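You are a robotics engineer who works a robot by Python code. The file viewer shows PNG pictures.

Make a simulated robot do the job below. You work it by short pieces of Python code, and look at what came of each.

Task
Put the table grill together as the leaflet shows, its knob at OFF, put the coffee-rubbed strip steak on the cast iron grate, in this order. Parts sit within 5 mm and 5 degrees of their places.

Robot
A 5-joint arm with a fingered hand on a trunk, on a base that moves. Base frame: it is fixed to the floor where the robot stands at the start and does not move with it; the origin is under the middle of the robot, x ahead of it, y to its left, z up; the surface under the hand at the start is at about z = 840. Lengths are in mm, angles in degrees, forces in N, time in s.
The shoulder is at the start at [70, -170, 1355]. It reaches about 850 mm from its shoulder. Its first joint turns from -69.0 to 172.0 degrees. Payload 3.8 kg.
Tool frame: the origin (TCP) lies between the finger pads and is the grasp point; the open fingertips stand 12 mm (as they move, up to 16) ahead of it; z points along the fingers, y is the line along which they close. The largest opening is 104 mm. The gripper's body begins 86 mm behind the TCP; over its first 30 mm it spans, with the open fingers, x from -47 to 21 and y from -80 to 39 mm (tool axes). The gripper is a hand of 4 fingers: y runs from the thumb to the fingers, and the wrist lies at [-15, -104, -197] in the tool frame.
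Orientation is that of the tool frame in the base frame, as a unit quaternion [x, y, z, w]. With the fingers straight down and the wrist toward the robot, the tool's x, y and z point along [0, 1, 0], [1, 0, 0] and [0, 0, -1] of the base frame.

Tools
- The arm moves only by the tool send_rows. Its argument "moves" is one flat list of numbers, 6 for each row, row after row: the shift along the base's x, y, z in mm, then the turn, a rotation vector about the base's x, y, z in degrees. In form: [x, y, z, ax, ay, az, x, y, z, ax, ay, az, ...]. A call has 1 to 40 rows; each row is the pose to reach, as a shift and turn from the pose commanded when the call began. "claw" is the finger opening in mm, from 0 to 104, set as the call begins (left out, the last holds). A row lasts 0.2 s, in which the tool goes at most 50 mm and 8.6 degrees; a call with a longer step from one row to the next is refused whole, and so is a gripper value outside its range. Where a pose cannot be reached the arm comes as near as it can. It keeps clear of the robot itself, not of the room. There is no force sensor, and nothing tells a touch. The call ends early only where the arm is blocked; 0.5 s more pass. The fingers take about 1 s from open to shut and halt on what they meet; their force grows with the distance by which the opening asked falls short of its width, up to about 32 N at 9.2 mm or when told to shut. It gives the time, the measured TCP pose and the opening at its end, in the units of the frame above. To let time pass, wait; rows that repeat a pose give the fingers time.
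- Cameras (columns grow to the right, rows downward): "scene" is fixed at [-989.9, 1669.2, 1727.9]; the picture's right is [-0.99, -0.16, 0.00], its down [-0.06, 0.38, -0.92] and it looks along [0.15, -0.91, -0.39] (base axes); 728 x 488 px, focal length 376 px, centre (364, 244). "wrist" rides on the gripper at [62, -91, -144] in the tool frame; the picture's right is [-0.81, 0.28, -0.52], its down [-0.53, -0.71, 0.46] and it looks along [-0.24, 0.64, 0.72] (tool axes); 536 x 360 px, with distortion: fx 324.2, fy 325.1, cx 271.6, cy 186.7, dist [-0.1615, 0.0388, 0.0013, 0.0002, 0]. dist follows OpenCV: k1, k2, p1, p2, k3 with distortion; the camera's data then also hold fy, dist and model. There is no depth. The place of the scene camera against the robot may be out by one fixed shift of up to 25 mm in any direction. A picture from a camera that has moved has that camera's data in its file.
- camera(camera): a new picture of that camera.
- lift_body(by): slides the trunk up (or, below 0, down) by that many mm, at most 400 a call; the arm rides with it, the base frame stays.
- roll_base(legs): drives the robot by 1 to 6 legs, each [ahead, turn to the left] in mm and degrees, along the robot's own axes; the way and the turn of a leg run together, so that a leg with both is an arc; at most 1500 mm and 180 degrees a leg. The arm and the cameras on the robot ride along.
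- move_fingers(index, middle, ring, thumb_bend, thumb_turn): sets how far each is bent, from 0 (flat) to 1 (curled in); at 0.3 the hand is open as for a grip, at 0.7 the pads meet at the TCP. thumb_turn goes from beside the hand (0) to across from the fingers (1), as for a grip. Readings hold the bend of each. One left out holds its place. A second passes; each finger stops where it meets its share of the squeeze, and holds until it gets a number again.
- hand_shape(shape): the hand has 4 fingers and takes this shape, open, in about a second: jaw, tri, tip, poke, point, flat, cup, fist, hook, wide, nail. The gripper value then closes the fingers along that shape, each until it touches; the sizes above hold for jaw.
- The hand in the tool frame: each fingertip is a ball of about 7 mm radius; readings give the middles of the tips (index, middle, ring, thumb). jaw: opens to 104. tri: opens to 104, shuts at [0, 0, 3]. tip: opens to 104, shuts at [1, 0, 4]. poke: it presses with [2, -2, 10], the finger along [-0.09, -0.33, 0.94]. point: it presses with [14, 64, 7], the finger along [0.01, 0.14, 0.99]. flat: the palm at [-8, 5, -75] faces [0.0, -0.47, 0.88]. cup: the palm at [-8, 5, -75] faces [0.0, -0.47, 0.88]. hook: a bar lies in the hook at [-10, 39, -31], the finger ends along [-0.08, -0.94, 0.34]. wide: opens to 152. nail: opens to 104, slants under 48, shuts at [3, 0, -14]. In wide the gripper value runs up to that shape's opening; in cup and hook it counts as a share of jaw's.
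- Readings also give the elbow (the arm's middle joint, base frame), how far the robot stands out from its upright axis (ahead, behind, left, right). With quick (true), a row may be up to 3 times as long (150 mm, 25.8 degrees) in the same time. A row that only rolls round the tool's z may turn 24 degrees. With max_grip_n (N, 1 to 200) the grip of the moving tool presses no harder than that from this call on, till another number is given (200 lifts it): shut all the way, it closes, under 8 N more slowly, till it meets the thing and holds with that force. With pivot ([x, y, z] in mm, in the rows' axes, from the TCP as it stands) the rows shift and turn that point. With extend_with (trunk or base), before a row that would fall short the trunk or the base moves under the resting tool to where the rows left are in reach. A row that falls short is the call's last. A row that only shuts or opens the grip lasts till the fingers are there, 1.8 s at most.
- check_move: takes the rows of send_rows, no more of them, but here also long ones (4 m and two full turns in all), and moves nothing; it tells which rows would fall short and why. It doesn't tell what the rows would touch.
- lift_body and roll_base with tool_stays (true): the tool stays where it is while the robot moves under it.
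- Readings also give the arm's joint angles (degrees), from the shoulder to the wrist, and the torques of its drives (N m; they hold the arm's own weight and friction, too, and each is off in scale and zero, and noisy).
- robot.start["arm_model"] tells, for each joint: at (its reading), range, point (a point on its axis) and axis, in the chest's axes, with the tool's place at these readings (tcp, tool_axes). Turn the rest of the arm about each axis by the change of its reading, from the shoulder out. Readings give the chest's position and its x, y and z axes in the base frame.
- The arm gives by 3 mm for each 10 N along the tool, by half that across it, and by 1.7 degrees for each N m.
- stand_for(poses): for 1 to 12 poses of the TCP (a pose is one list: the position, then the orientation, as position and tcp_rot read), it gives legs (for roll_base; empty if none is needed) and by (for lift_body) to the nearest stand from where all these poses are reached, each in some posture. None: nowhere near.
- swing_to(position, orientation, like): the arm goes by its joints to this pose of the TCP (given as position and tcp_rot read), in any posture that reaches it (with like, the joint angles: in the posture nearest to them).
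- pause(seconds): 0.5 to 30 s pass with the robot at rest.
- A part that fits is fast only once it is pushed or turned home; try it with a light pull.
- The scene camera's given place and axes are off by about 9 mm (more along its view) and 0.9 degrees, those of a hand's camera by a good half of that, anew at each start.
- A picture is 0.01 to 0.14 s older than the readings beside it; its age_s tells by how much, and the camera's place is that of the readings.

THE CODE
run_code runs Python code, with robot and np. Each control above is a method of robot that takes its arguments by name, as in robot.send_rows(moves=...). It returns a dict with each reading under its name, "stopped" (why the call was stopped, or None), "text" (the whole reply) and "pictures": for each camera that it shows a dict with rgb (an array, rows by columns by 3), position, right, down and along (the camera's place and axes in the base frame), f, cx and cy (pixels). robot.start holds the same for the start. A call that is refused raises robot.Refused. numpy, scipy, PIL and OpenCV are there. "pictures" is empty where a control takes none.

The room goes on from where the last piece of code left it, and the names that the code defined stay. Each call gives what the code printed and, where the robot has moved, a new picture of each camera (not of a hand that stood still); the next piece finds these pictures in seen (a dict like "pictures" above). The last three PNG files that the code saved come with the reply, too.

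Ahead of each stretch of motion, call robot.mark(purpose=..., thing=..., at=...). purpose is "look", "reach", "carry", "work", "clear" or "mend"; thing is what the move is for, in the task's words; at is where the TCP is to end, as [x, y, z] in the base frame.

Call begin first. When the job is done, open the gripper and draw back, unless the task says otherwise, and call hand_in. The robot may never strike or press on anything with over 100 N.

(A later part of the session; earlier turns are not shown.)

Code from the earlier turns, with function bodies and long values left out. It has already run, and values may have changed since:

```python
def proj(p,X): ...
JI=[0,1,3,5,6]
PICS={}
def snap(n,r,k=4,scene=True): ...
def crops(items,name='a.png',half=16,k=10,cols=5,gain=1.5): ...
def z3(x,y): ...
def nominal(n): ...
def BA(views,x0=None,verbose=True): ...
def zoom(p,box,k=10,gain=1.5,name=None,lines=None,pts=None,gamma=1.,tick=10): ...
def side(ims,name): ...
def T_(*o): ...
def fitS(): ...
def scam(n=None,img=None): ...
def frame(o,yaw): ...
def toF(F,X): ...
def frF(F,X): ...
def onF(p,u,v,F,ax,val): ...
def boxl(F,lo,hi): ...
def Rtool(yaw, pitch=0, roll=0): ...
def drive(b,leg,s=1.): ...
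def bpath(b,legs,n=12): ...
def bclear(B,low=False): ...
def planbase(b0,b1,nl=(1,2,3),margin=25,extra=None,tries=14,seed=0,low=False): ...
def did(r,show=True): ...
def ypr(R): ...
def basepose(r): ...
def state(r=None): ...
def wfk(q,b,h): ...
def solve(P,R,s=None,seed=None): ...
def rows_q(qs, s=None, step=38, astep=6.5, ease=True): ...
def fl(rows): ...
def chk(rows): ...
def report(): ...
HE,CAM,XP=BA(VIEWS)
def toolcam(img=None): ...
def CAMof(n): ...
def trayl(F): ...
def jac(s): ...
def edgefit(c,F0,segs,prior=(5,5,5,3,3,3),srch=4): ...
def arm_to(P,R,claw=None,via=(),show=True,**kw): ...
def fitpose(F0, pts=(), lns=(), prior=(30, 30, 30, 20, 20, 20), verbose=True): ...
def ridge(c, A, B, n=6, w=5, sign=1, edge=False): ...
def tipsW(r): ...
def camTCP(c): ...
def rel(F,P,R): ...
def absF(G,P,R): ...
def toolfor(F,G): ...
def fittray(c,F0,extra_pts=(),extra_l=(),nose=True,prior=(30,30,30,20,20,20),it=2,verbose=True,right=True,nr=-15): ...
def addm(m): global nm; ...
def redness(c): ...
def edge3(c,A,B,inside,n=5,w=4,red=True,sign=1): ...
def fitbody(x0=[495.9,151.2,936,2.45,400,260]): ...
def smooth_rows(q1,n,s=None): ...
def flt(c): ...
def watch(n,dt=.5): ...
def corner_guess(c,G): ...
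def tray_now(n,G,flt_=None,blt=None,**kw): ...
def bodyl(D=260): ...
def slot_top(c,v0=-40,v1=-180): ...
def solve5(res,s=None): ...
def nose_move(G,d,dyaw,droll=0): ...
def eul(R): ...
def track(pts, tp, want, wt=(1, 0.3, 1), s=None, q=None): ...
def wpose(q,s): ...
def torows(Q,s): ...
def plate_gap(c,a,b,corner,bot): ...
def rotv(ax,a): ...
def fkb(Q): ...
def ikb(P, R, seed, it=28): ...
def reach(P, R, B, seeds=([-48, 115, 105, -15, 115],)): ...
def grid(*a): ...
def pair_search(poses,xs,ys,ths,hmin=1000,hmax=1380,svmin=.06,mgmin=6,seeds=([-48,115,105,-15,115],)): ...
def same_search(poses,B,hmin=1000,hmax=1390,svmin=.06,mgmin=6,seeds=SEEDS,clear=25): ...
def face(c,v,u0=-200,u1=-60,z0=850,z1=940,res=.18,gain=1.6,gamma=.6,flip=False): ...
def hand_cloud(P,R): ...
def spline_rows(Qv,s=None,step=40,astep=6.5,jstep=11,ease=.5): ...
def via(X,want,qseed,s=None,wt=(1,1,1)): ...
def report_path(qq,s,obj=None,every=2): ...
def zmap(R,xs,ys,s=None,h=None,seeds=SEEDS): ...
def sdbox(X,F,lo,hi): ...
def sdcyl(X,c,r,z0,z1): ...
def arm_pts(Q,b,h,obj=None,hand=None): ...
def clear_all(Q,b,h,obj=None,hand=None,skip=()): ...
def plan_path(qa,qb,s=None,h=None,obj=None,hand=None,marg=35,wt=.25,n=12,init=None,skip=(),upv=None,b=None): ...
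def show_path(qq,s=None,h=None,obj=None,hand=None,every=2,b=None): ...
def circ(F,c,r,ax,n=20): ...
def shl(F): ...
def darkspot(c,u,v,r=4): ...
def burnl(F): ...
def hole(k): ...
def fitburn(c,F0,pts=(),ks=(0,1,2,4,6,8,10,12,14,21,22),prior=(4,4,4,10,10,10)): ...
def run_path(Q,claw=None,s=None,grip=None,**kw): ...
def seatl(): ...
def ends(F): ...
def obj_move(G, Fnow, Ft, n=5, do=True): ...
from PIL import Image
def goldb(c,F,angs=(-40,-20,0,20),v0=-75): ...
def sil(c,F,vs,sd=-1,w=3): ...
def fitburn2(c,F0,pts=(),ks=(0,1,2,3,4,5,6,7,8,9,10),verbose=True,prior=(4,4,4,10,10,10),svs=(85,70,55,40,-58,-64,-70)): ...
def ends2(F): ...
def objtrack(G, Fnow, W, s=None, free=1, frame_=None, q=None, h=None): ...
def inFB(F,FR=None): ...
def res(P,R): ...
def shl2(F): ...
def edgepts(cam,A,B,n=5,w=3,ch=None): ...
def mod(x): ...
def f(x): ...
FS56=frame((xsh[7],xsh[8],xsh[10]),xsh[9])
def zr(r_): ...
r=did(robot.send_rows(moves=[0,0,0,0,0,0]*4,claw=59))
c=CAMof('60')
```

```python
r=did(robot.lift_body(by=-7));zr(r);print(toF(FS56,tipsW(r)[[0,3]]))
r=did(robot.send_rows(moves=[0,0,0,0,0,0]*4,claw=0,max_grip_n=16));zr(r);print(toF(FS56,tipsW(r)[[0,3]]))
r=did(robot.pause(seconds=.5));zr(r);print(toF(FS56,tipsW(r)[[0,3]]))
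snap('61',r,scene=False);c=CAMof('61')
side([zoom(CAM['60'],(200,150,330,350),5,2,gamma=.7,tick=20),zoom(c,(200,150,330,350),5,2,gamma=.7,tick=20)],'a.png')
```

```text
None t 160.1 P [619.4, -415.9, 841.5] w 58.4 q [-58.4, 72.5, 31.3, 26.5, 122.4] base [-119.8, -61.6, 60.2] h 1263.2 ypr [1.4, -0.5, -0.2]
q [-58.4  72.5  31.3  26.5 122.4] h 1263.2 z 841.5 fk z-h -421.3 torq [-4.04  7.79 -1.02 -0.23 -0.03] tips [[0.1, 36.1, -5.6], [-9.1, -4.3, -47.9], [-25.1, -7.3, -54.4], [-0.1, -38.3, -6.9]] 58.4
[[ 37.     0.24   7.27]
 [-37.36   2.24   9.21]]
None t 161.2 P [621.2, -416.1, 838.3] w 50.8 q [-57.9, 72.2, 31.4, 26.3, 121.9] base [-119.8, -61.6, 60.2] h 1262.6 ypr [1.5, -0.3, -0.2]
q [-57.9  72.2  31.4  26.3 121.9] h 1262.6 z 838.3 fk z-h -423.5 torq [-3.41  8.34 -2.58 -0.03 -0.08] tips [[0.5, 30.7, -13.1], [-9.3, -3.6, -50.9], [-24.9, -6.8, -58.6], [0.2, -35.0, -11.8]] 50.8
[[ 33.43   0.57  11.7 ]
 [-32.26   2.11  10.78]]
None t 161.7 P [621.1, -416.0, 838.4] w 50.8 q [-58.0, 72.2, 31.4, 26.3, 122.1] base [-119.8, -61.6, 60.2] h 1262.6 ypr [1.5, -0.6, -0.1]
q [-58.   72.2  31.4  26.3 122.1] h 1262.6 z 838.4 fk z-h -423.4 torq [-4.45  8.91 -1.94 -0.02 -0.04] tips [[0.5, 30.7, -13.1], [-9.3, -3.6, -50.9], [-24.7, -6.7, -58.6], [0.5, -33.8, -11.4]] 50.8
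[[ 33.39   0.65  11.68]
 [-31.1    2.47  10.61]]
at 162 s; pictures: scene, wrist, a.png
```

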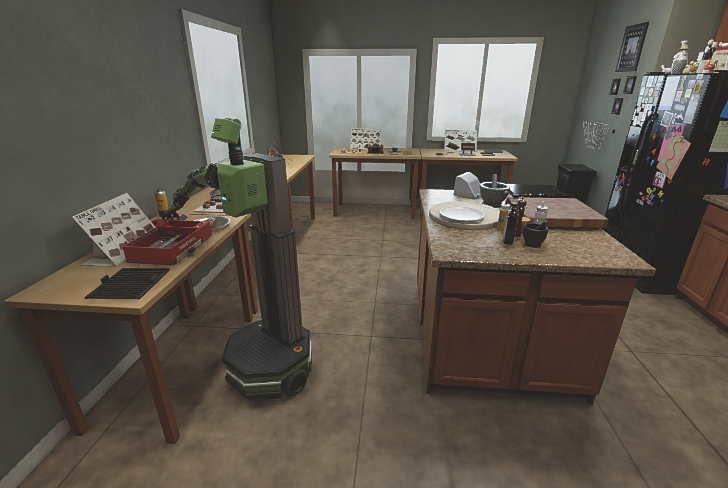

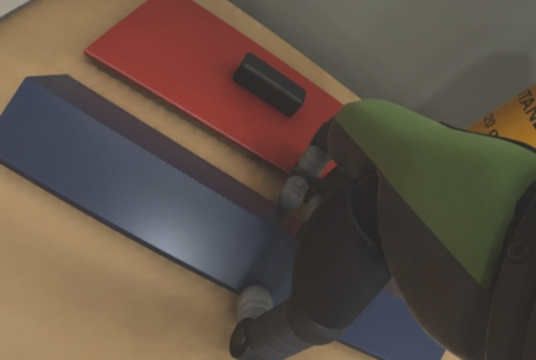

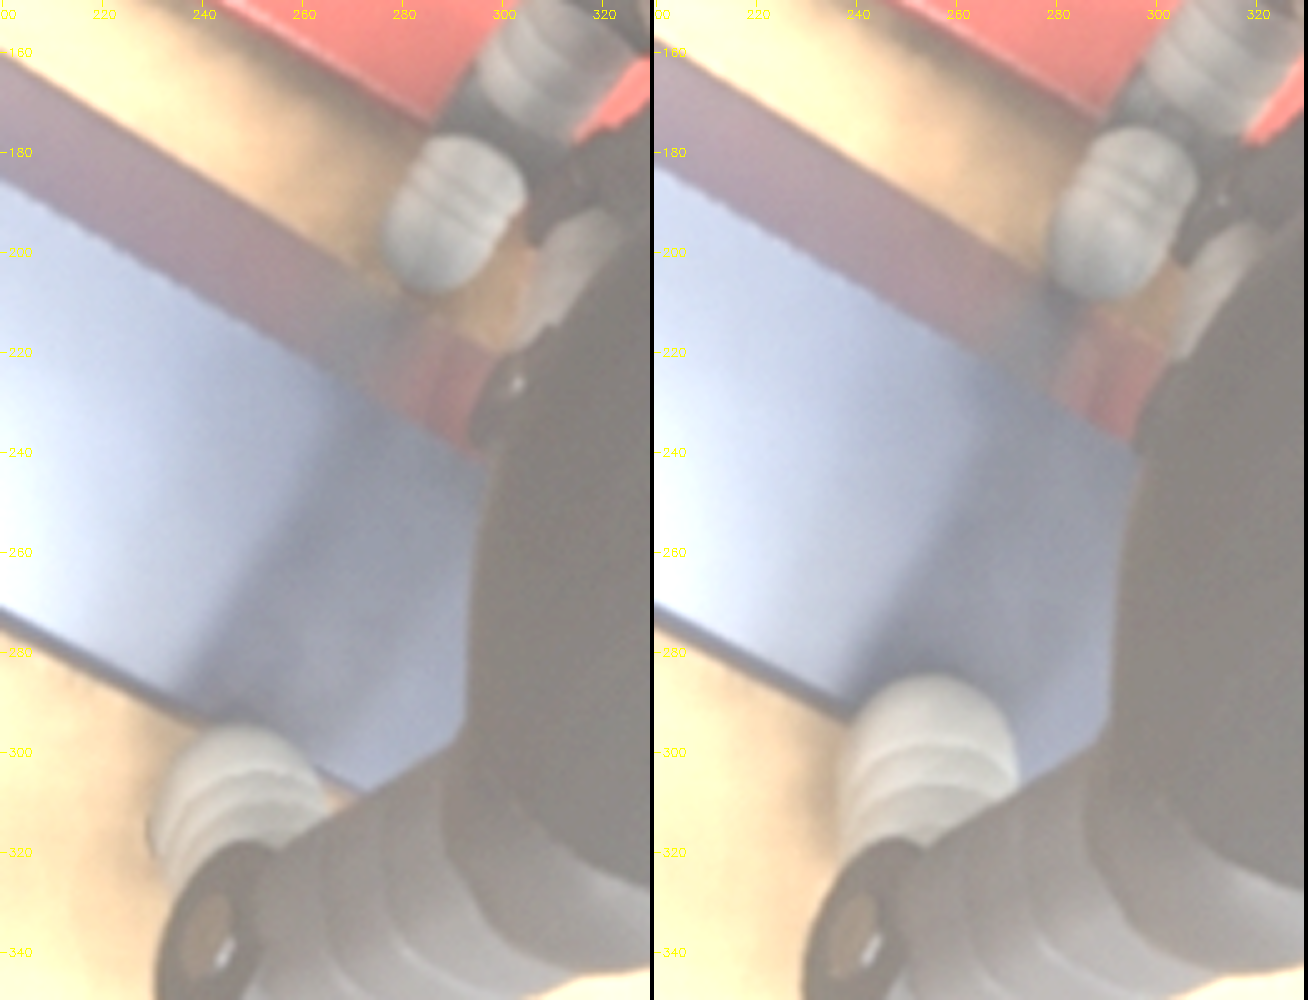

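```python
r=did(robot.lift_body(by=10));zr(r);print(toF(FS56,tipsW(r)[[0,3]]))
r=did(robot.pause(seconds=.5));zr(r);print(toF(FS56,tipsW(r)[[0,3]]))
snap('62',r,scene=False);c=CAMof('62')
side([zoom(CAM['61'],(0,60,450,360),1.5,1.8,gamma=.8,tick=40),zoom(c,(0,60,450,360),1.5,1.8,gamma=.8,tick=40)],'a.png')
side([zoom(CAM['61'],(200,150,330,350),5,2,gamma=.7,tick=20),zoom(c,(200,150,330,350),5,2,gamma=.7,tick=20)],'b.png')
```

```text
None t 162.6 P [618.5, -417.0, 846.4] w 39.9 q [-58.1, 72.1, 31.7, 26.2, 121.9] base [-119.8, -61.6, 60.2] h 1271.8 ypr [1.5, -0.8, 0.2]
q [-58.1  72.1  31.7  26.2 121.9] h 1271.8 z 846.4 fk z-h -425.2 torq [-4.44 11.28 -3.83 -0.22  0.08] tips [[2.3, 25.2, -13.5], [-9.3, -3.6, -50.9], [-24.9, -6.8, -59.3], [1.0, -26.8, -13.7]] 39.9
[[ 25.35   1.69  20.03]
 [-26.66   1.85  20.96]]
None t 163.2 P [618.8, -417.2, 846.7] w 32.0 q [-58.1, 72.1, 31.7, 26.2, 121.9] base [-119.8, -61.6, 60.2] h 1271.8 ypr [1.5, -0.7, 0.1]
q [-58.1  72.1  31.7  26.2 121.9] h 1271.8 z 846.7 fk z-h -425.2 torq [-3.95 10.42 -3.44 -0.38 -0.01] tips [[1.9, 23.7, -14.6], [-8.1, -3.2, -48.2], [-25.4, -7.0, -55.0], [1.9, -21.8, -15.1]] 32.0
[[ 24.12   1.13  21.48]
 [-21.35   2.41  22.56]]
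at 164 s; pictures: scene, wrist, a.png, b.png
```

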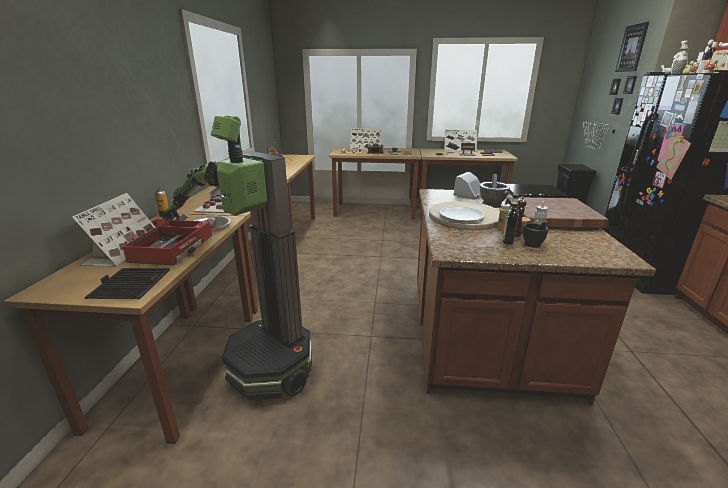

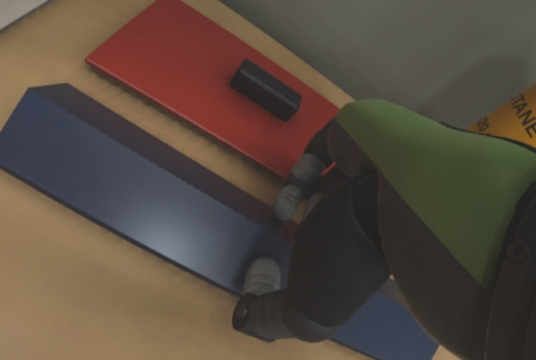

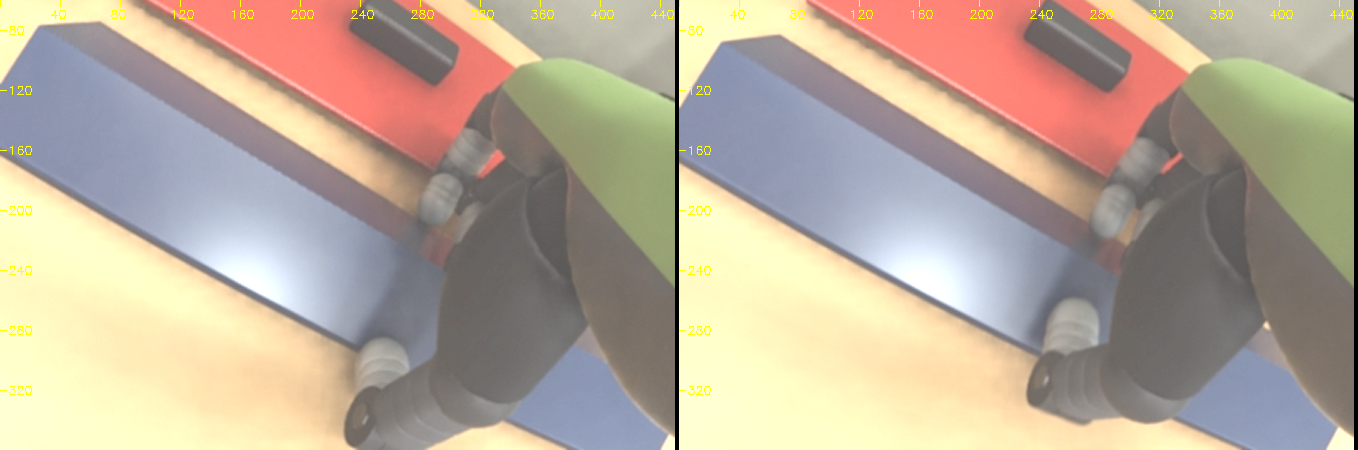

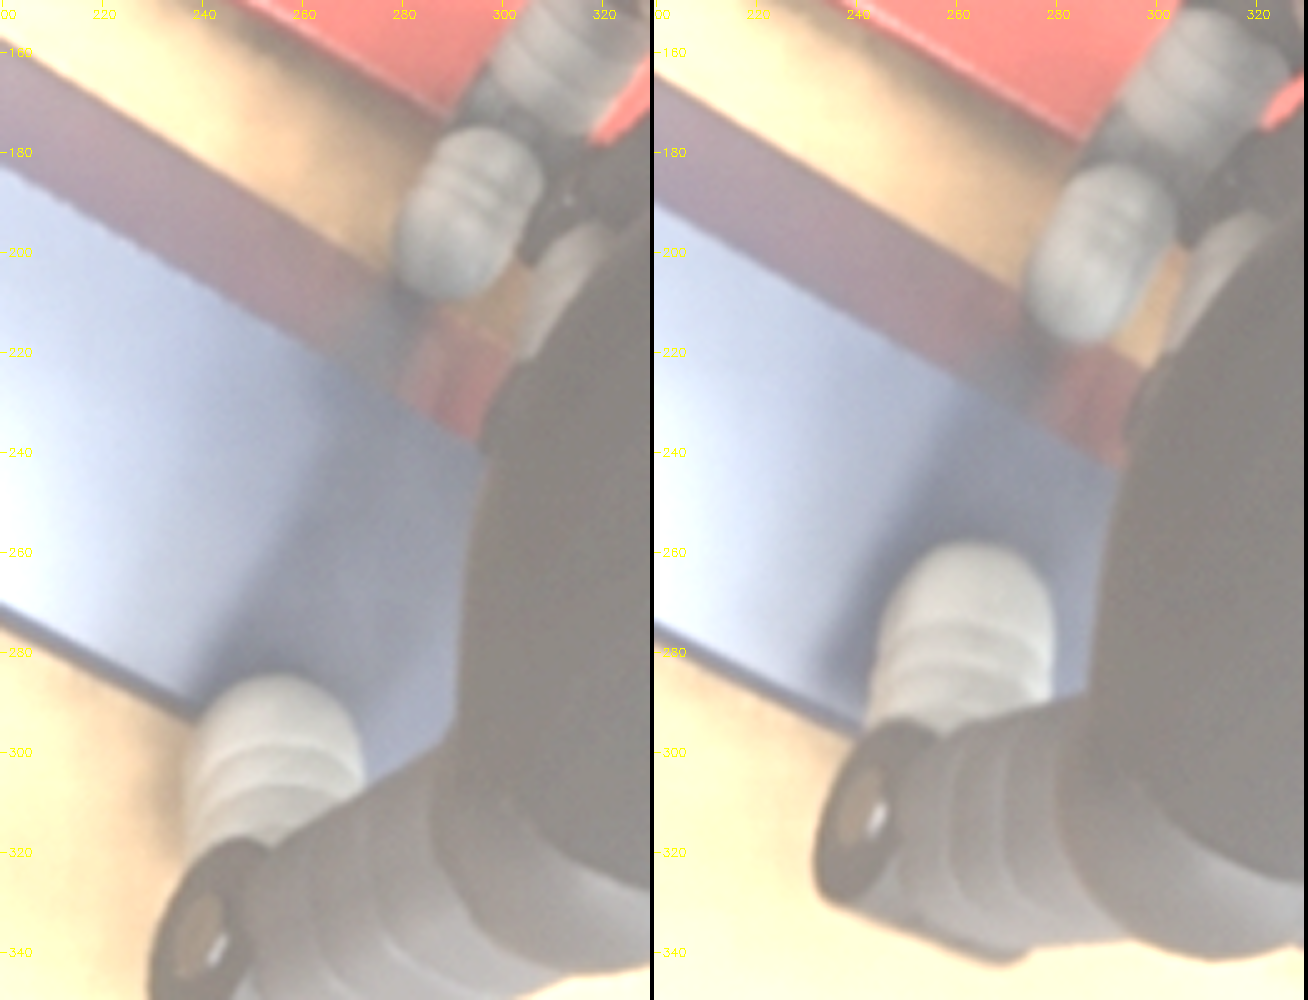

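```python
tc=toolcam();print({k:v for k,v in tc.items() if k!='rgb'})
def tcam(n): 
    c=dict(tc);c['rgb']=PICS[n]['w']['rgb'];return c
tiles=[]
for n in ('31','46','50','52','56','58','60','61'):
    tp=np.array(PICS[n]['r']['fingertips'])[3];u,v=proj(tc,tp)[0];u=int(u);v=int(v);print(n,tp,u,v,PICS[n]['r']['bend'])
    b=(u-25,min(v-25,360-62),u+30,min(v+37,360));tiles.append(zoom(tcam(n),b,6,2.2,gamma=.7,pts=[tp]))
Image.fromarray(np.vstack([np.hstack(tiles[:4]),np.hstack(tiles[4:])])).save('a.png')
```

```text
{'position': array([  58.45,  -89.44, -147.46]), 'right': array([-0.81,  0.27, -0.52]), 'down': array([-0.53, -0.71,  0.46]), 'along': array([-0.24,  0.65,  0.72]), 'f': 324.2, 'cx': 271.6, 'cy': 186.7, 'fy': 325.1, 'dist': array([-0.16,  0.04,  0.  ,  0.  ,  0.  ]), 'model': 'radial', 'age_s': 0.02}
31 [ -0.7 -24.4   2.7] 248 290 [0.57, 0.57, 0.95, 0.55, 1.0]
46 [  0.2 -15.9   2.9] 251 275 [0.65, 0.65, 0.96, 0.63, 1.0]
50 [ -0.5 -32.6   2.9] 242 305 [0.51, 0.51, 0.95, 0.51, 1.0]
52 [ -0.7 -40.5   2.9] 237 320 [0.44, 0.44, 0.95, 0.45, 1.0]
56 [  1.5 -39.8   1.1] 235 316 [0.48, 0.93, 0.95, 0.42, 1.0]
58 [ -0.9 -41.1  -1. ] 241 320 [0.47, 0.93, 0.95, 0.4, 1.0]
60 [  0.6 -38.5  -6.5] 245 312 [0.51, 0.93, 0.95, 0.38, 1.0]
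61 [  0.5 -33.8 -11.4] 253 301 [0.6, 0.96, 0.98, 0.38, 1.0]
at 164 s; pictures: a.png
```

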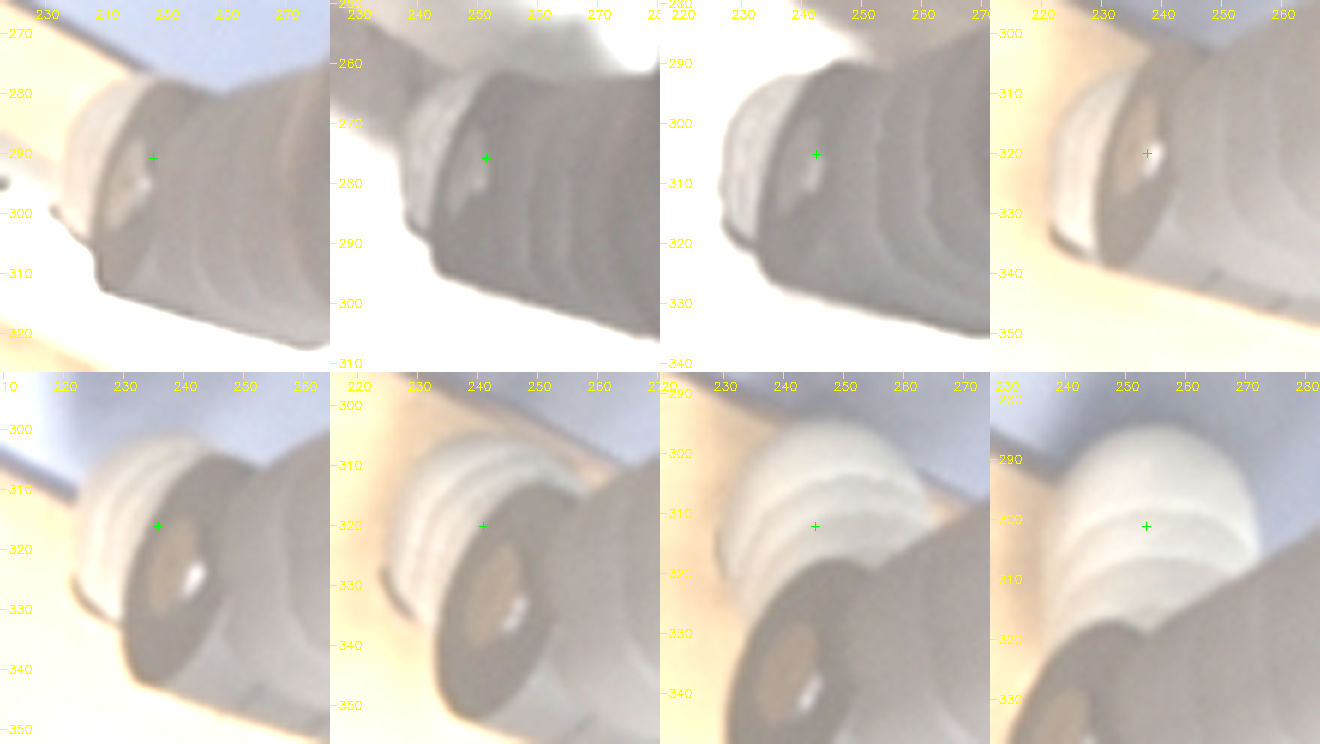

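```python
I0=(np.zeros(3),np.eye(3))
obs={'31':((243.3,295.5),(231,299)),'50':((239.3,310),(226.5,316)),'52':((235.5,319.5),(221.5,331.5)),'56':((238,324.5),(221.3,323.5)),'58':((243,332),(223.3,326.5)),'60':((241,337),(229.3,311.5)),'61':((240,335.5),None)}
for n,(ip,nl) in obs.items():
    tp=np.array(PICS[n]['r']['fingertips'])[3]
    for xi in (9.5,):
        IP=onF(tc,*ip,I0,0,tp[0]+xi);d=tp-IP;th=np.degrees(np.arctan2(d[1],d[2]))
        out=[]
        if nl:
            for xn in (3,5): N=onF(tc,*nl,I0,0,tp[0]+xn)-tp;out.append((N[1:].round(1).tolist()))
        print(n,'tip',tp,'IP',IP,'len',np.hypot(d[1],d[2]).round(1),'slant',th.round(0),'nail (inward,down)',out)
```

```text
31 tip [ -0.7 -24.4   2.7] IP [  8.8  -36.29 -17.8 ] len 23.7 slant 30.0 nail (inward,down) [[-3.6, 12.1], [-5.8, 6.3]]
50 tip [ -0.5 -32.6   2.9] IP [  9.   -43.64 -19.65] len 25.1 slant 26.0 nail (inward,down) [[-5.9, 8.5], [-7.7, 2.8]]
52 tip [ -0.7 -40.5   2.9] IP [  8.8  -47.72 -18.69] len 22.8 slant 18.0 nail (inward,down) [[-6.3, 7.9], [-7.8, 2.3]]
56 tip [  1.5 -39.8   1.1] IP [ 11.   -52.29 -28.72] len 32.3 slant 23.0 nail (inward,down) [[-4.0, 7.9], [-5.7, 2.1]]
58 tip [ -0.9 -41.1  -1. ] IP [  8.6  -54.47 -30.11] len 32.0 slant 25.0 nail (inward,down) [[-2.9, 12.5], [-4.5, 6.8]]
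60 tip [  0.6 -38.5  -6.5] IP [ 10.1  -57.44 -33.37] len 32.9 slant 35.0 nail (inward,down) [[1.2, 13.2], [-0.7, 7.6]]
61 tip [  0.5 -33.8 -11.4] IP [ 10.   -56.65 -31.77] len 30.6 slant 48.0 nail (inward,down) []
at 164 s; pictures: none, as the robot has not moved
```

```python
c=CAM['62']
FS62=fitpose(FS56,[(c,(0,138.1,24.6),28.5,88,1),(c,(28.7,138.1,5.1),66.5,83,1)],prior=(3,3,.3,.1,.1,1))
r=did(robot.lift_body(by=21))
r=did(robot.hand_shape(shape='tri'))
s=state();tp=np.array([[8.9,38.5,4.0],[-8.6,38.5,4.0],[0,0,0],[-.4,-38.5,2.9]])
Rg=Rtool(3.1,1.3,0);Pg=frF(FS56,(0,0,0));Pg[2]=850.5
x,e=solve(Pg,Rg,s);rise=wfk(x[:5],s['b'],s['h'])[0][2]-s['p'][2];print(x,e,'rise',rise,'trunk',x[5]-s['h'])
rows=smooth_rows(x[:5],4);chk(rows)
r=did(robot.send_rows(moves=fl(rows),claw=63,max_grip_n=200));zr(r)
snap('63',r,scene=False);c=CAMof('63')
def shl2(F): return [frF(F,[(-28.7,v,0),(-28.7,v,5.1),(0,v,24.6),(28.7,v,5.1),(28.7,v,0)]) for v in(-138,138)]+[frF(F,[(u,-138,z),(u,138,z)]) for u,z in((-28.7,0),(-28.7,5.1),(0,24.6),(28.7,5.1))]
zoom(c,(0,20,440,360),3,1.6,'a.png',lines=shl2(FS56),gamma=.8,tick=20);print(toF(FS56,tipsW(r)))
```

```text
pose [ 618.54 -417.21  839.51] ypr [3.2, -0.0, -0.0] res [-0.21  0.08  0.27 -0.13] sd [1.69 0.43 0.3  0.1  0.1  0.69]
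None t 164.5 P [618.8, -416.8, 867.5] w 14.1 q [-58.0, 72.1, 31.6, 26.3, 121.9] base [-119.8, -61.6, 60.2] h 1292.0 ypr [1.5, -0.8, 0.2]
None t 165.5 P [620.2, -416.0, 867.2] w 97.0 q [-58.1, 72.1, 31.6, 26.3, 121.9] base [-119.8, -61.6, 60.2] h 1292.0 ypr [1.6, -0.7, 0.1]
[ -53.67   69.64   29.9    26.28  116.32 1285.6 ] 2.5182351631290104e-13 rise -10.30368751944411 trunk -6.396312480556162
every row is in reach
None t 167.0 P [619.4, -417.4, 858.2] w 63.6 q [-54.0, 69.9, 30.1, 26.2, 116.7] base [-119.8, -61.6, 60.2] h 1292.0 ypr [2.9, 1.3, -0.2]
q [-54.   69.9  30.1  26.2 116.7] h 1292.0 z 858.2 fk z-h -434.0 torq [-4.46 12.1  -3.37 -0.28  0.05] tips [[9.0, 39.4, 3.9], [-8.1, 39.2, 3.8], [-25.4, -7.0, -55.0], [-0.2, -39.3, 2.8]] 63.6
[[ 40.29   8.58  15.64]
 [ 40.04  -8.52  15.79]
 [ -7.52 -25.5   73.6 ]
 [-38.44  -0.41  15.  ]]
at 167 s; pictures: scene, wrist, a.png
```

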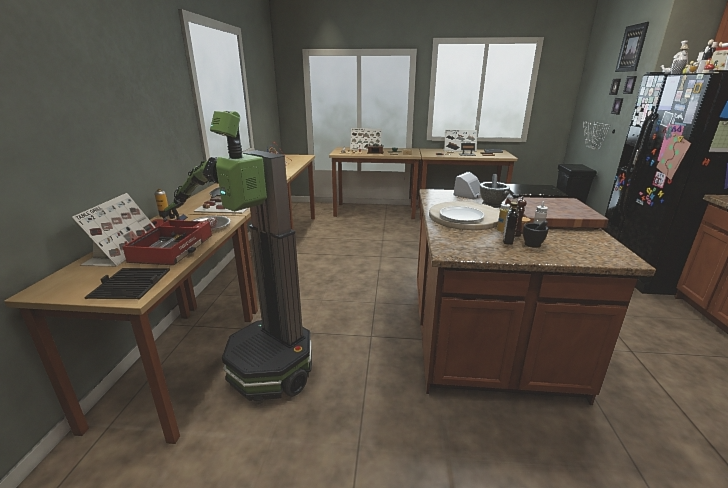

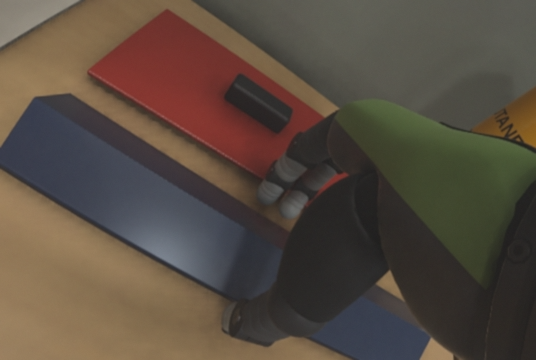

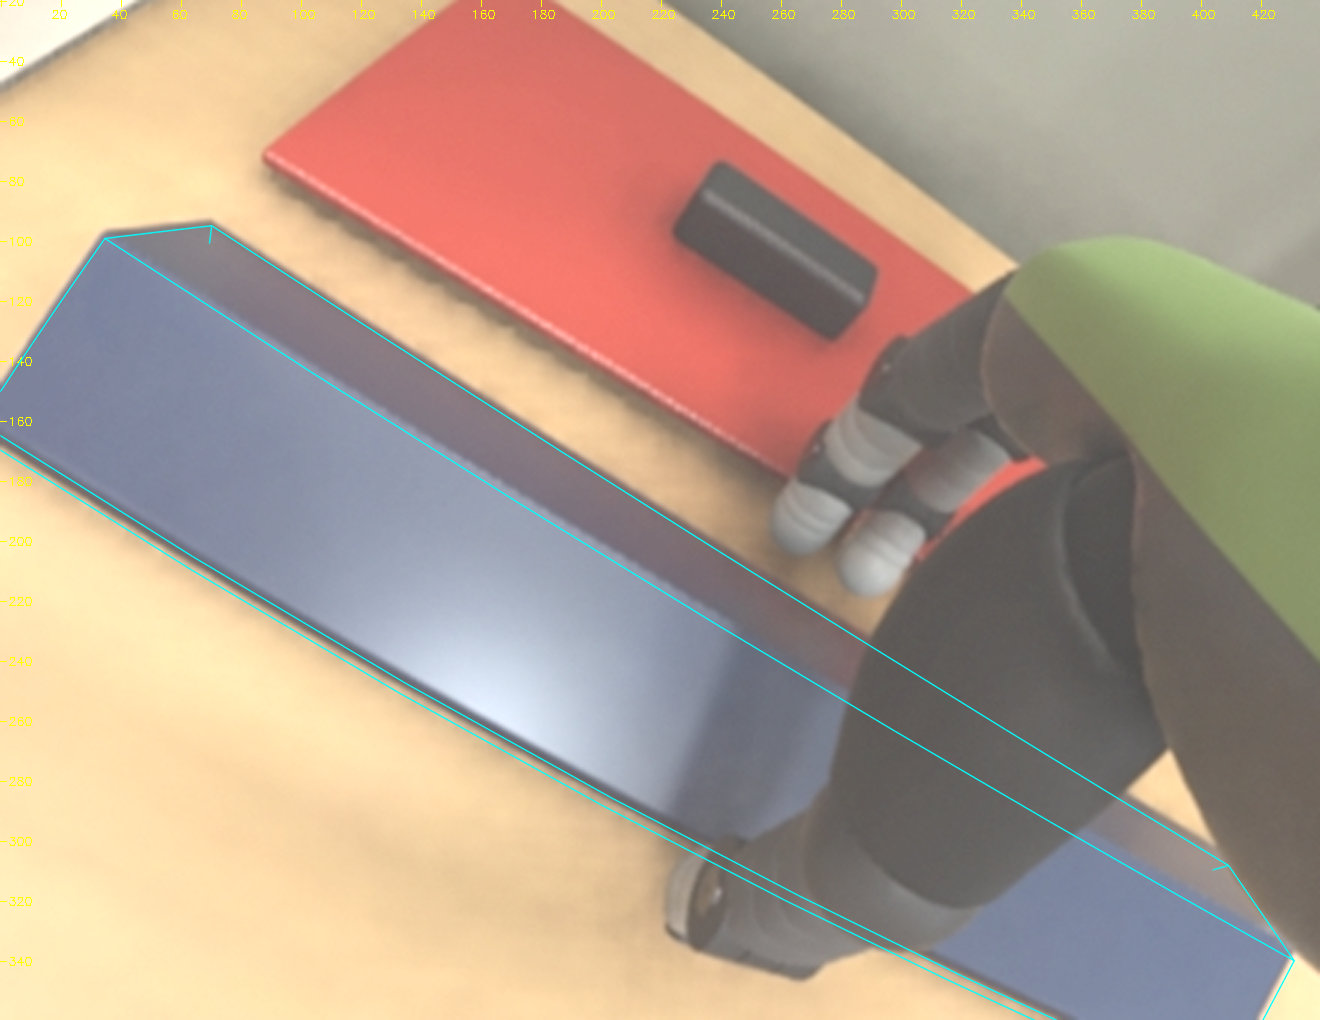

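```python
r=did(robot.lift_body(by=-10));zr(r);print(toF(FS56,tipsW(r)[[0,1,3]]))
r=did(robot.send_rows(moves=[0,0,0,0,0,0]*6,claw=0));zr(r);print(toF(FS56,tipsW(r)[[0,1,3]]))
snap('64',r,scene=False);c=CAMof('64')
side([zoom(CAM['54'],(210,170,320,350),5,1.8,gamma=.8,tick=20),zoom(c,(210,170,320,350),5,1.8,gamma=.8,tick=20)],'a.png')
```

```text
None t 167.9 P [618.6, -417.8, 851.8] w 63.2 q [-54.8, 70.4, 30.3, 26.4, 117.6] base [-119.8, -61.6, 60.2] h 1282.7 ypr [2.9, 0.9, -0.1]
q [-54.8  70.4  30.3  26.4 117.6] h 1282.7 z 851.8 fk z-h -431.4 torq [-4.38  9.   -1.55 -0.12 -0.02] tips [[9.0, 39.4, 3.9], [-8.1, 39.2, 3.8], [-25.4, -7.0, -55.0], [-0.1, -39.9, 3.1]] 63.2
[[ 39.44   8.23   8.98]
 [ 39.19  -8.87   9.1 ]
 [-39.88  -0.66   8.56]]
None t 169.9 P [616.9, -416.2, 852.8] w 50.9 q [-54.8, 70.3, 30.3, 26.4, 117.5] base [-119.8, -61.6, 60.2] h 1282.9 ypr [2.9, 0.9, -0.1]
q [-54.8  70.3  30.3  26.4 117.5] h 1282.9 z 852.8 fk z-h -432.1 torq [-2.87  9.31 -2.09 -0.48 -0.09] tips [[9.7, 30.0, 4.0], [-8.8, 30.4, 4.7], [-25.1, -6.9, -58.6], [-0.3, -37.1, 2.8]] 50.9
[[ 28.44  10.64   9.73]
 [ 28.8   -7.86   9.07]
 [-38.7    0.82   9.91]]
at 170 s; pictures: scene, wrist, a.png
```

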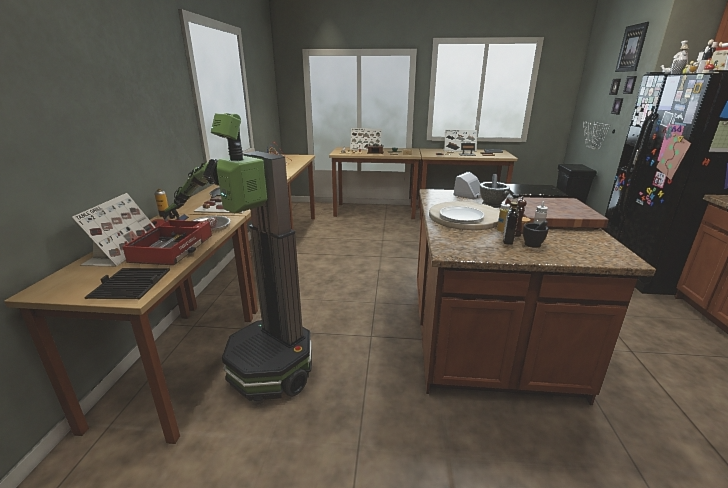

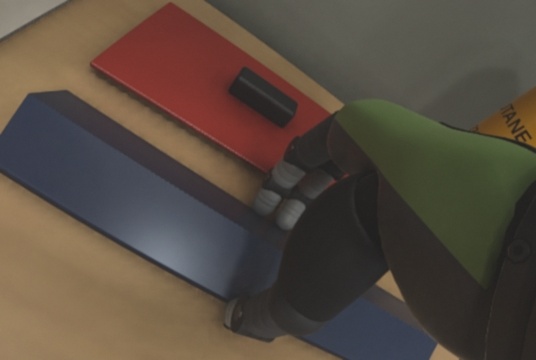

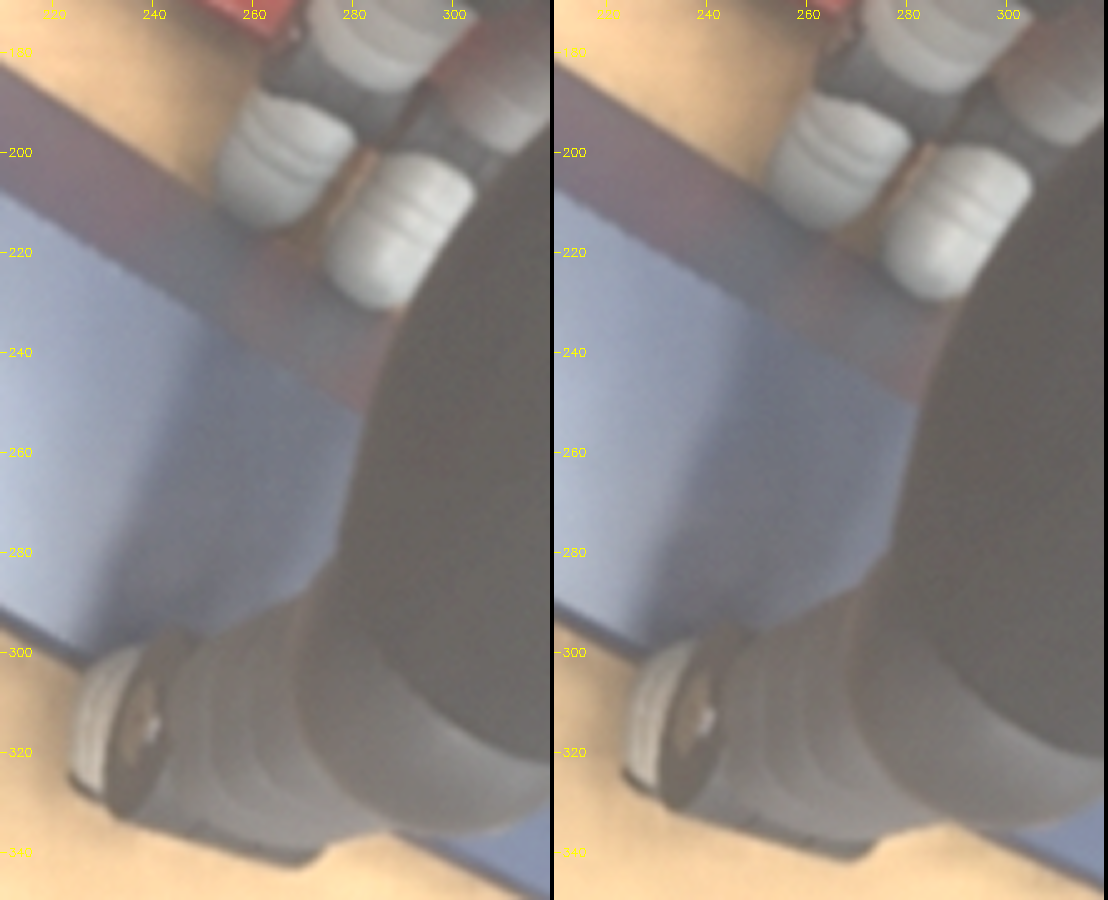

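```python
s=state();a0=eul(s['R'])
def liftrows(dz,n,s):
    a0=eul(s['R']);Q=track([s['P']+[0,0,dz*(i+1)/n] for i in range(n)],np.zeros(3),a0,wt=(1,.002,1),s=s);return torows(Q,s)
rows=liftrows(4,6,s);print(rows[-1]);chk(rows)
r=did(robot.send_rows(moves=fl(rows)));zr(r);print(toF(FS56,tipsW(r)[[0,1,3]]))
snap('65',r,scene=False);c=CAMof('65')
side([zoom(CAM['64'],(210,170,320,350),5,1.8,gamma=.8,tick=20),zoom(c,(210,170,320,350),5,1.8,gamma=.8,tick=20)],'a.png')
```

```text
[ 0.   -0.    4.   -0.04  0.76 -0.  ]
every row is in reach
None t 171.6 P [618.6, -418.9, 854.1] w 46.5 q [-55.0, 70.4, 30.5, 26.1, 117.6] base [-119.8, -61.6, 60.2] h 1285.8 ypr [2.9, 0.8, -0.5]
q [-55.   70.4  30.5  26.1 117.6] h 1285.8 z 854.1 fk z-h -432.0 torq [-3.46 10.79 -2.8  -0.25  0.03] tips [[9.3, 28.0, 4.0], [-7.5, 28.5, 4.2], [-25.1, -6.9, -58.6], [-0.5, -34.0, 2.8]] 46.5
[[ 27.98   7.43  10.89]
 [ 28.44  -9.37  10.84]
 [-34.06  -2.19  11.31]]
at 172 s; pictures: scene, wrist, a.png
```

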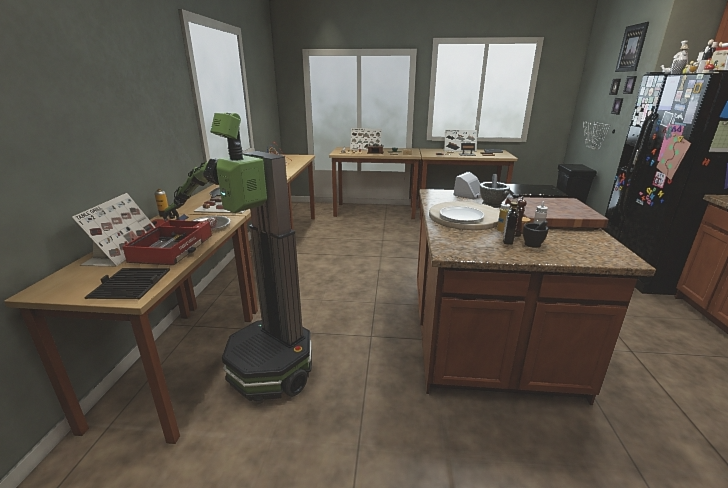

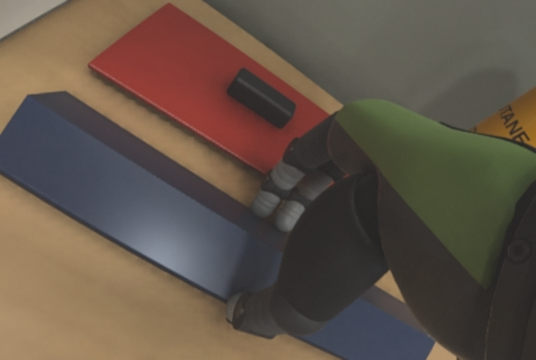

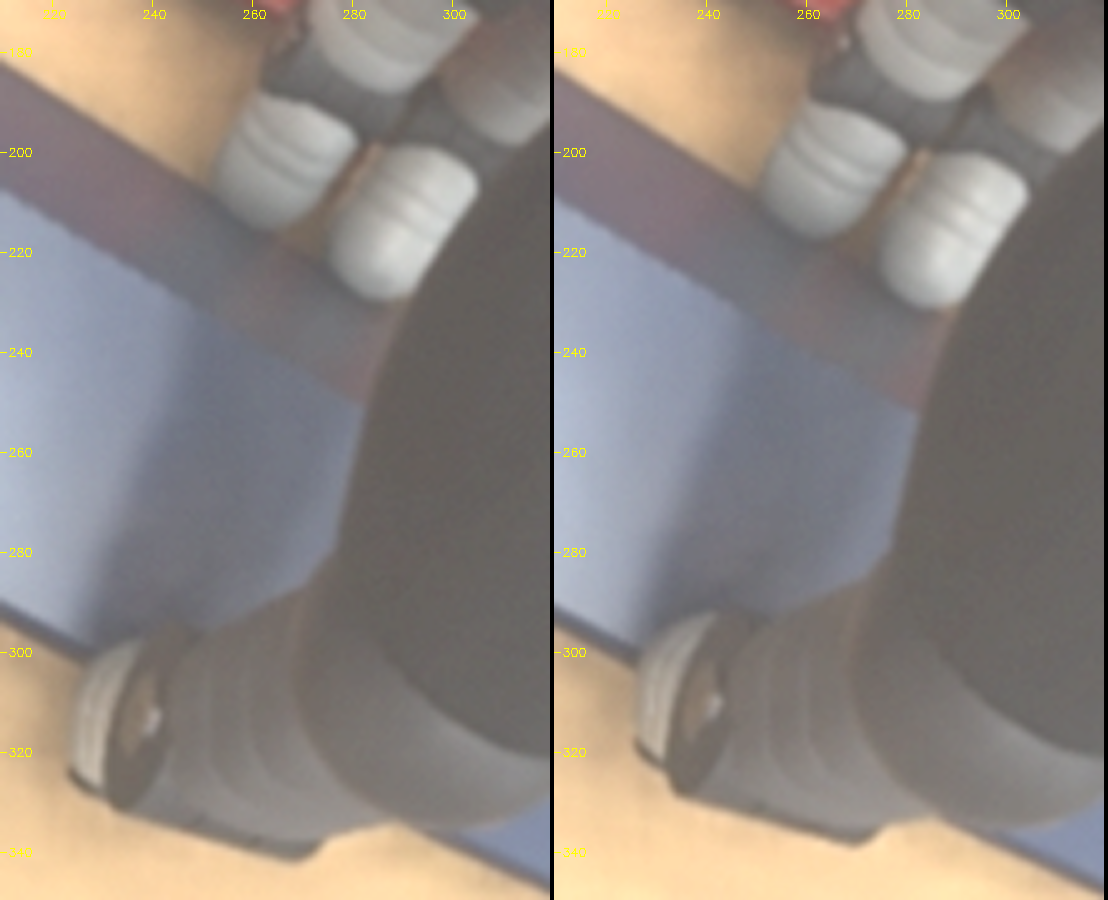

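```python
s=state();a0=eul(s['R']);d=FS56[1][:,0]
Q=track([s['P']-d*x_-[0,0,.5] for x_ in (3,9,16,20)],np.zeros(3),a0,wt=(1,.002,1),s=s)
print(ypr(wpose(Q[-1],s)[1]));rows=torows(Q,s);chk(rows)
r=did(robot.send_rows(moves=fl(rows)));zr(r)
r=did(robot.lift_body(by=30));zr(r)
r=did(robot.move_fingers(index=.745,middle=.745,thumb_bend=.17));zr(r);print(r['bend'],r['text'])
snap('66',r,scene=False);c=CAMof('66')
zoom(c,(0,20,440,360),3,1.6,'a.png',lines=shl2((FS56[0]-d*24,FS56[1])),gamma=.8,tick=20,pts=tipsW(r))
```

```text
[2.9, -4.8, -0.5]
every row is in reach
None t 172.8 P [602.9, -418.2, 854.4] w 44.3 q [-61.4, 72.6, 32.7, 28.8, 122.7] base [-119.8, -61.6, 60.2] h 1282.3 ypr [3.0, -4.0, 0.0]
q [-61.4  72.6  32.7  28.8 122.7] h 1282.3 z 854.4 fk z-h -427.6 torq [-4.61  4.88 -0.62  0.73 -0.18] tips [[9.3, 28.0, 4.0], [-9.1, 27.5, 2.9], [-25.1, -6.9, -58.6], [0.6, -29.6, 2.4]] 44.3
None t 173.8 P [598.6, -419.3, 878.9] w 27.6 q [-61.9, 72.5, 33.6, 28.6, 122.9] base [-119.8, -61.7, 60.2] h 1312.0 ypr [3.3, -4.9, 0.2]
q [-61.9  72.5  33.6  28.6 122.9] h 1312.0 z 878.9 fk z-h -431.6 torq [-4.47 10.17 -4.16 -0.19  0.08] tips [[9.4, 19.8, 4.7], [-9.2, 20.1, 3.4], [-25.0, -6.8, -55.1], [-0.1, -22.2, 2.8]] 27.6
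None t 174.8 P [598.4, -418.1, 881.4] w 50.7 q [-62.0, 72.5, 33.6, 28.6, 122.9] base [-119.8, -61.6, 60.2] h 1312.7 ypr [3.3, -4.9, 0.2]
q [-62.   72.5  33.6  28.6 122.9] h 1312.7 z 881.4 fk z-h -431.6 torq [-3.96  9.6  -3.74 -0.27  0.01] tips [[4.2, -1.5, -1.8], [-10.5, -1.2, -3.9], [-25.0, -6.8, -55.1], [-8.1, -65.9, -1.7]] 50.7
[0.74, 0.74, 0.95, 0.28, 1.0] time_s: 174.8
position: [598.4, -418.1, 881.4]
tcp_rot: [0.686, 0.726, -0.03, -0.031]
width: 50.7
shape: fingers
bend: [0.74, 0.74, 0.95, 0.28, 1.0]
fingertips: [[4.2, -1.5, -1.8], [-10.5, -1.2, -3.9], [-25.0, -6.8, -55.1], [-8.1, -65.9, -1.7]]
joint angles: [-62.0, 72.5, 0.0, 33.6, 0.0, 28.6, 122.9]
joint torques: [-3.96, 9.6, 0.17, -3.74, -0.05, -0.27, 0.01]
elbow: [306.1, -315.7, 1237.4]
trunk travel left (down, up): [-765.0, 175.0]
robot x, y, heading: [-119.8, -61.6, 60.2]
stands out: [272.0, 272.0, 309.0, 859.0]
chest position: [-119.4, -63.0, 1312.7]
chest axes: [[0.4987, 0.8668, 0.0], [-0.8668, 0.4987, 0.0004], [0.0004, -0.0002, 1.0]]
at 175 s; pictures: scene, wrist, a.png
```

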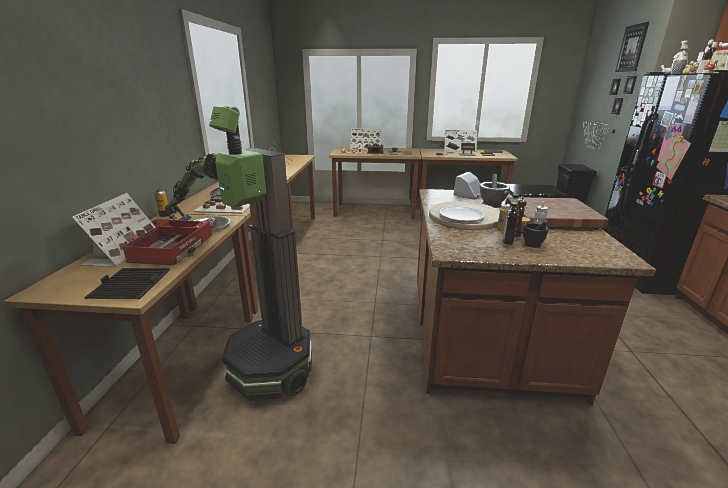

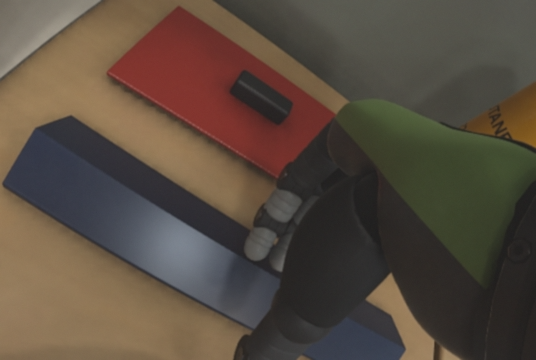

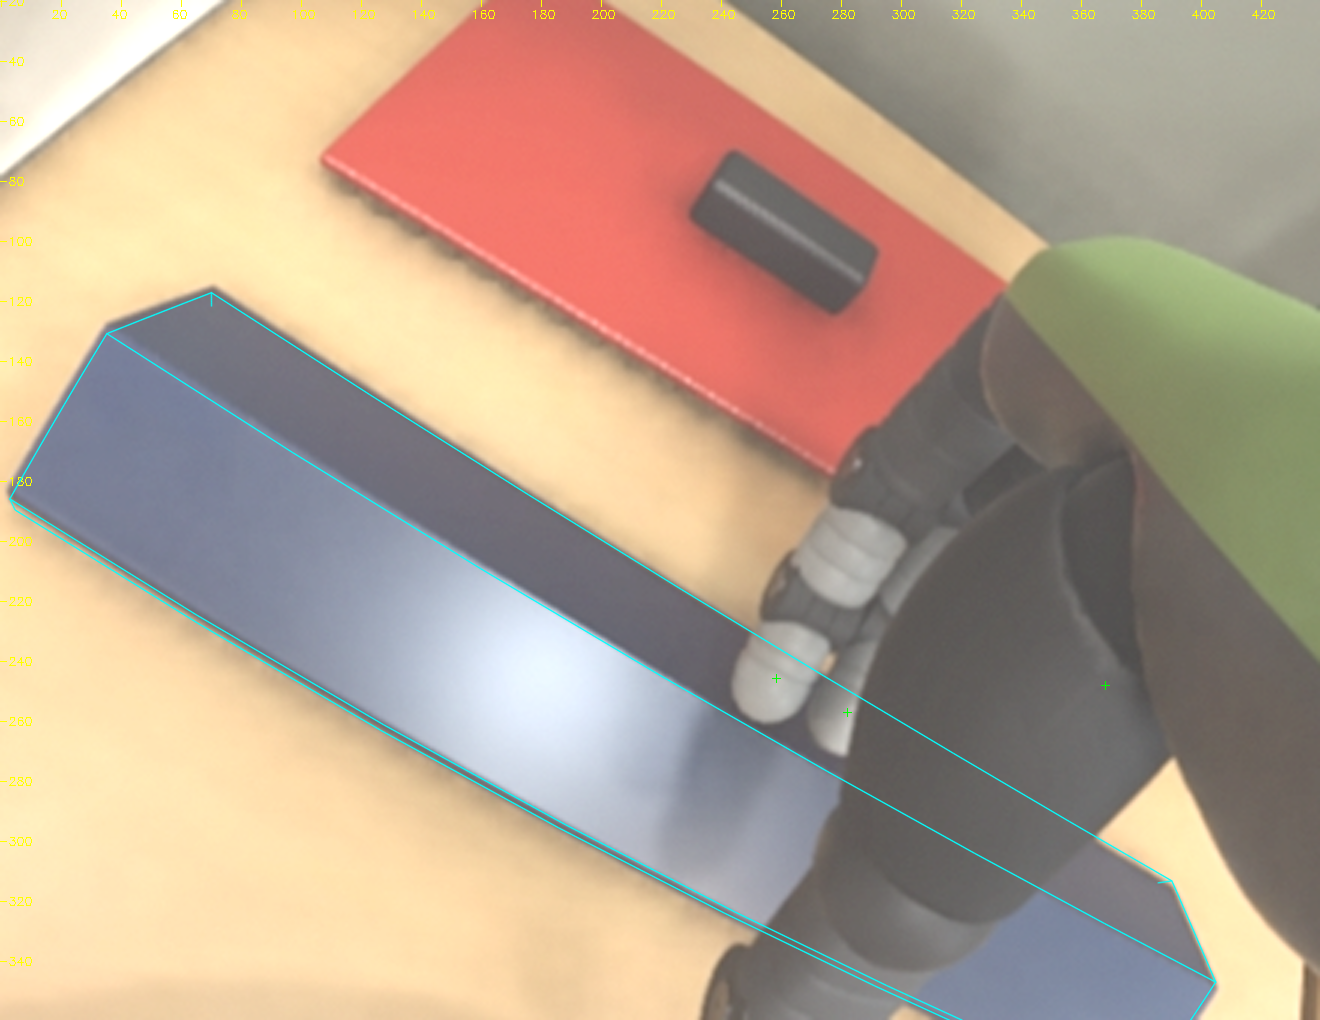

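```python
r=did(robot.pause(seconds=.5));zr(r);print(r['bend'])
FS66=fitpose((FS56[0]-d*24,FS56[1]),[(c,(0,138.1,24.6),34.8,127.3,.7),(c,(28.7,138.1,5.1),70.3,115,.7),(c,(-28.7,138.1,5.1),2,183.5,.7),(c,(0,-138.1,24.6),405.3,347,.7),(c,(28.7,-138.1,5.1),390.5,314,.7)],prior=(5,5,1,.1,.1,3))
tp=np.array(r['fingertips'])
for xi in (7,8,9):
    D=onF(tc,259,214.5,I0,0,tp[0,0]+xi+1);Pp=onF(tc,284.5,174,I0,0,tp[0,0]+xi+3);print(D,Pp,'slant',np.degrees(np.arctan2(D[1]-tp[0,1],tp[0,2]-D[2])),np.hypot(*(D-tp[0])[1:]),np.hypot(*(D-Pp)[1:]))
zoom(tcam('66'),(225,150,320,290),7,2.2,'a.png',gamma=.7,pts=tp)
```

```text
None t 175.3 P [598.3, -418.1, 881.4] w 53.2 q [-61.9, 72.5, 33.6, 28.6, 122.9] base [-119.8, -61.6, 60.2] h 1312.7 ypr [3.3, -4.9, 0.2]
q [-61.9  72.5  33.6  28.6 122.9] h 1312.7 z 881.4 fk z-h -431.6 torq [-3.98  9.54 -3.79 -0.27  0.05] tips [[4.2, -1.5, -1.8], [-10.5, -1.2, -3.9], [-25.0, -6.8, -55.1], [-8.6, -69.2, -3.1]] 53.2
[0.74, 0.74, 0.95, 0.19, 1.0]
pose [ 594.66 -417.92  840.46] ypr [2.8, -0.0, -0.0] res [ 0.17  0.99 -0.34 -0.21  0.22 -0.61 -0.27  0.59  0.01 -0.67] sd [0.25 0.27 0.38 0.1  0.1  0.11]
[12.2  13.39 -7.45] [ 14.2   29.13 -28.96] slant 69.21573507873754 15.926641655865987 26.65232145465334
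[ 13.2   11.17 -10.48] [ 15.2   26.45 -31.64] slant 55.581538675745236 15.3547356620867 26.101552935283358
[ 14.2    8.94 -13.51] [ 16.2   23.77 -34.32] slant 41.73537823579404 15.687484934463948 25.55183217192034
at 175 s; pictures: scene, wrist, a.png
```

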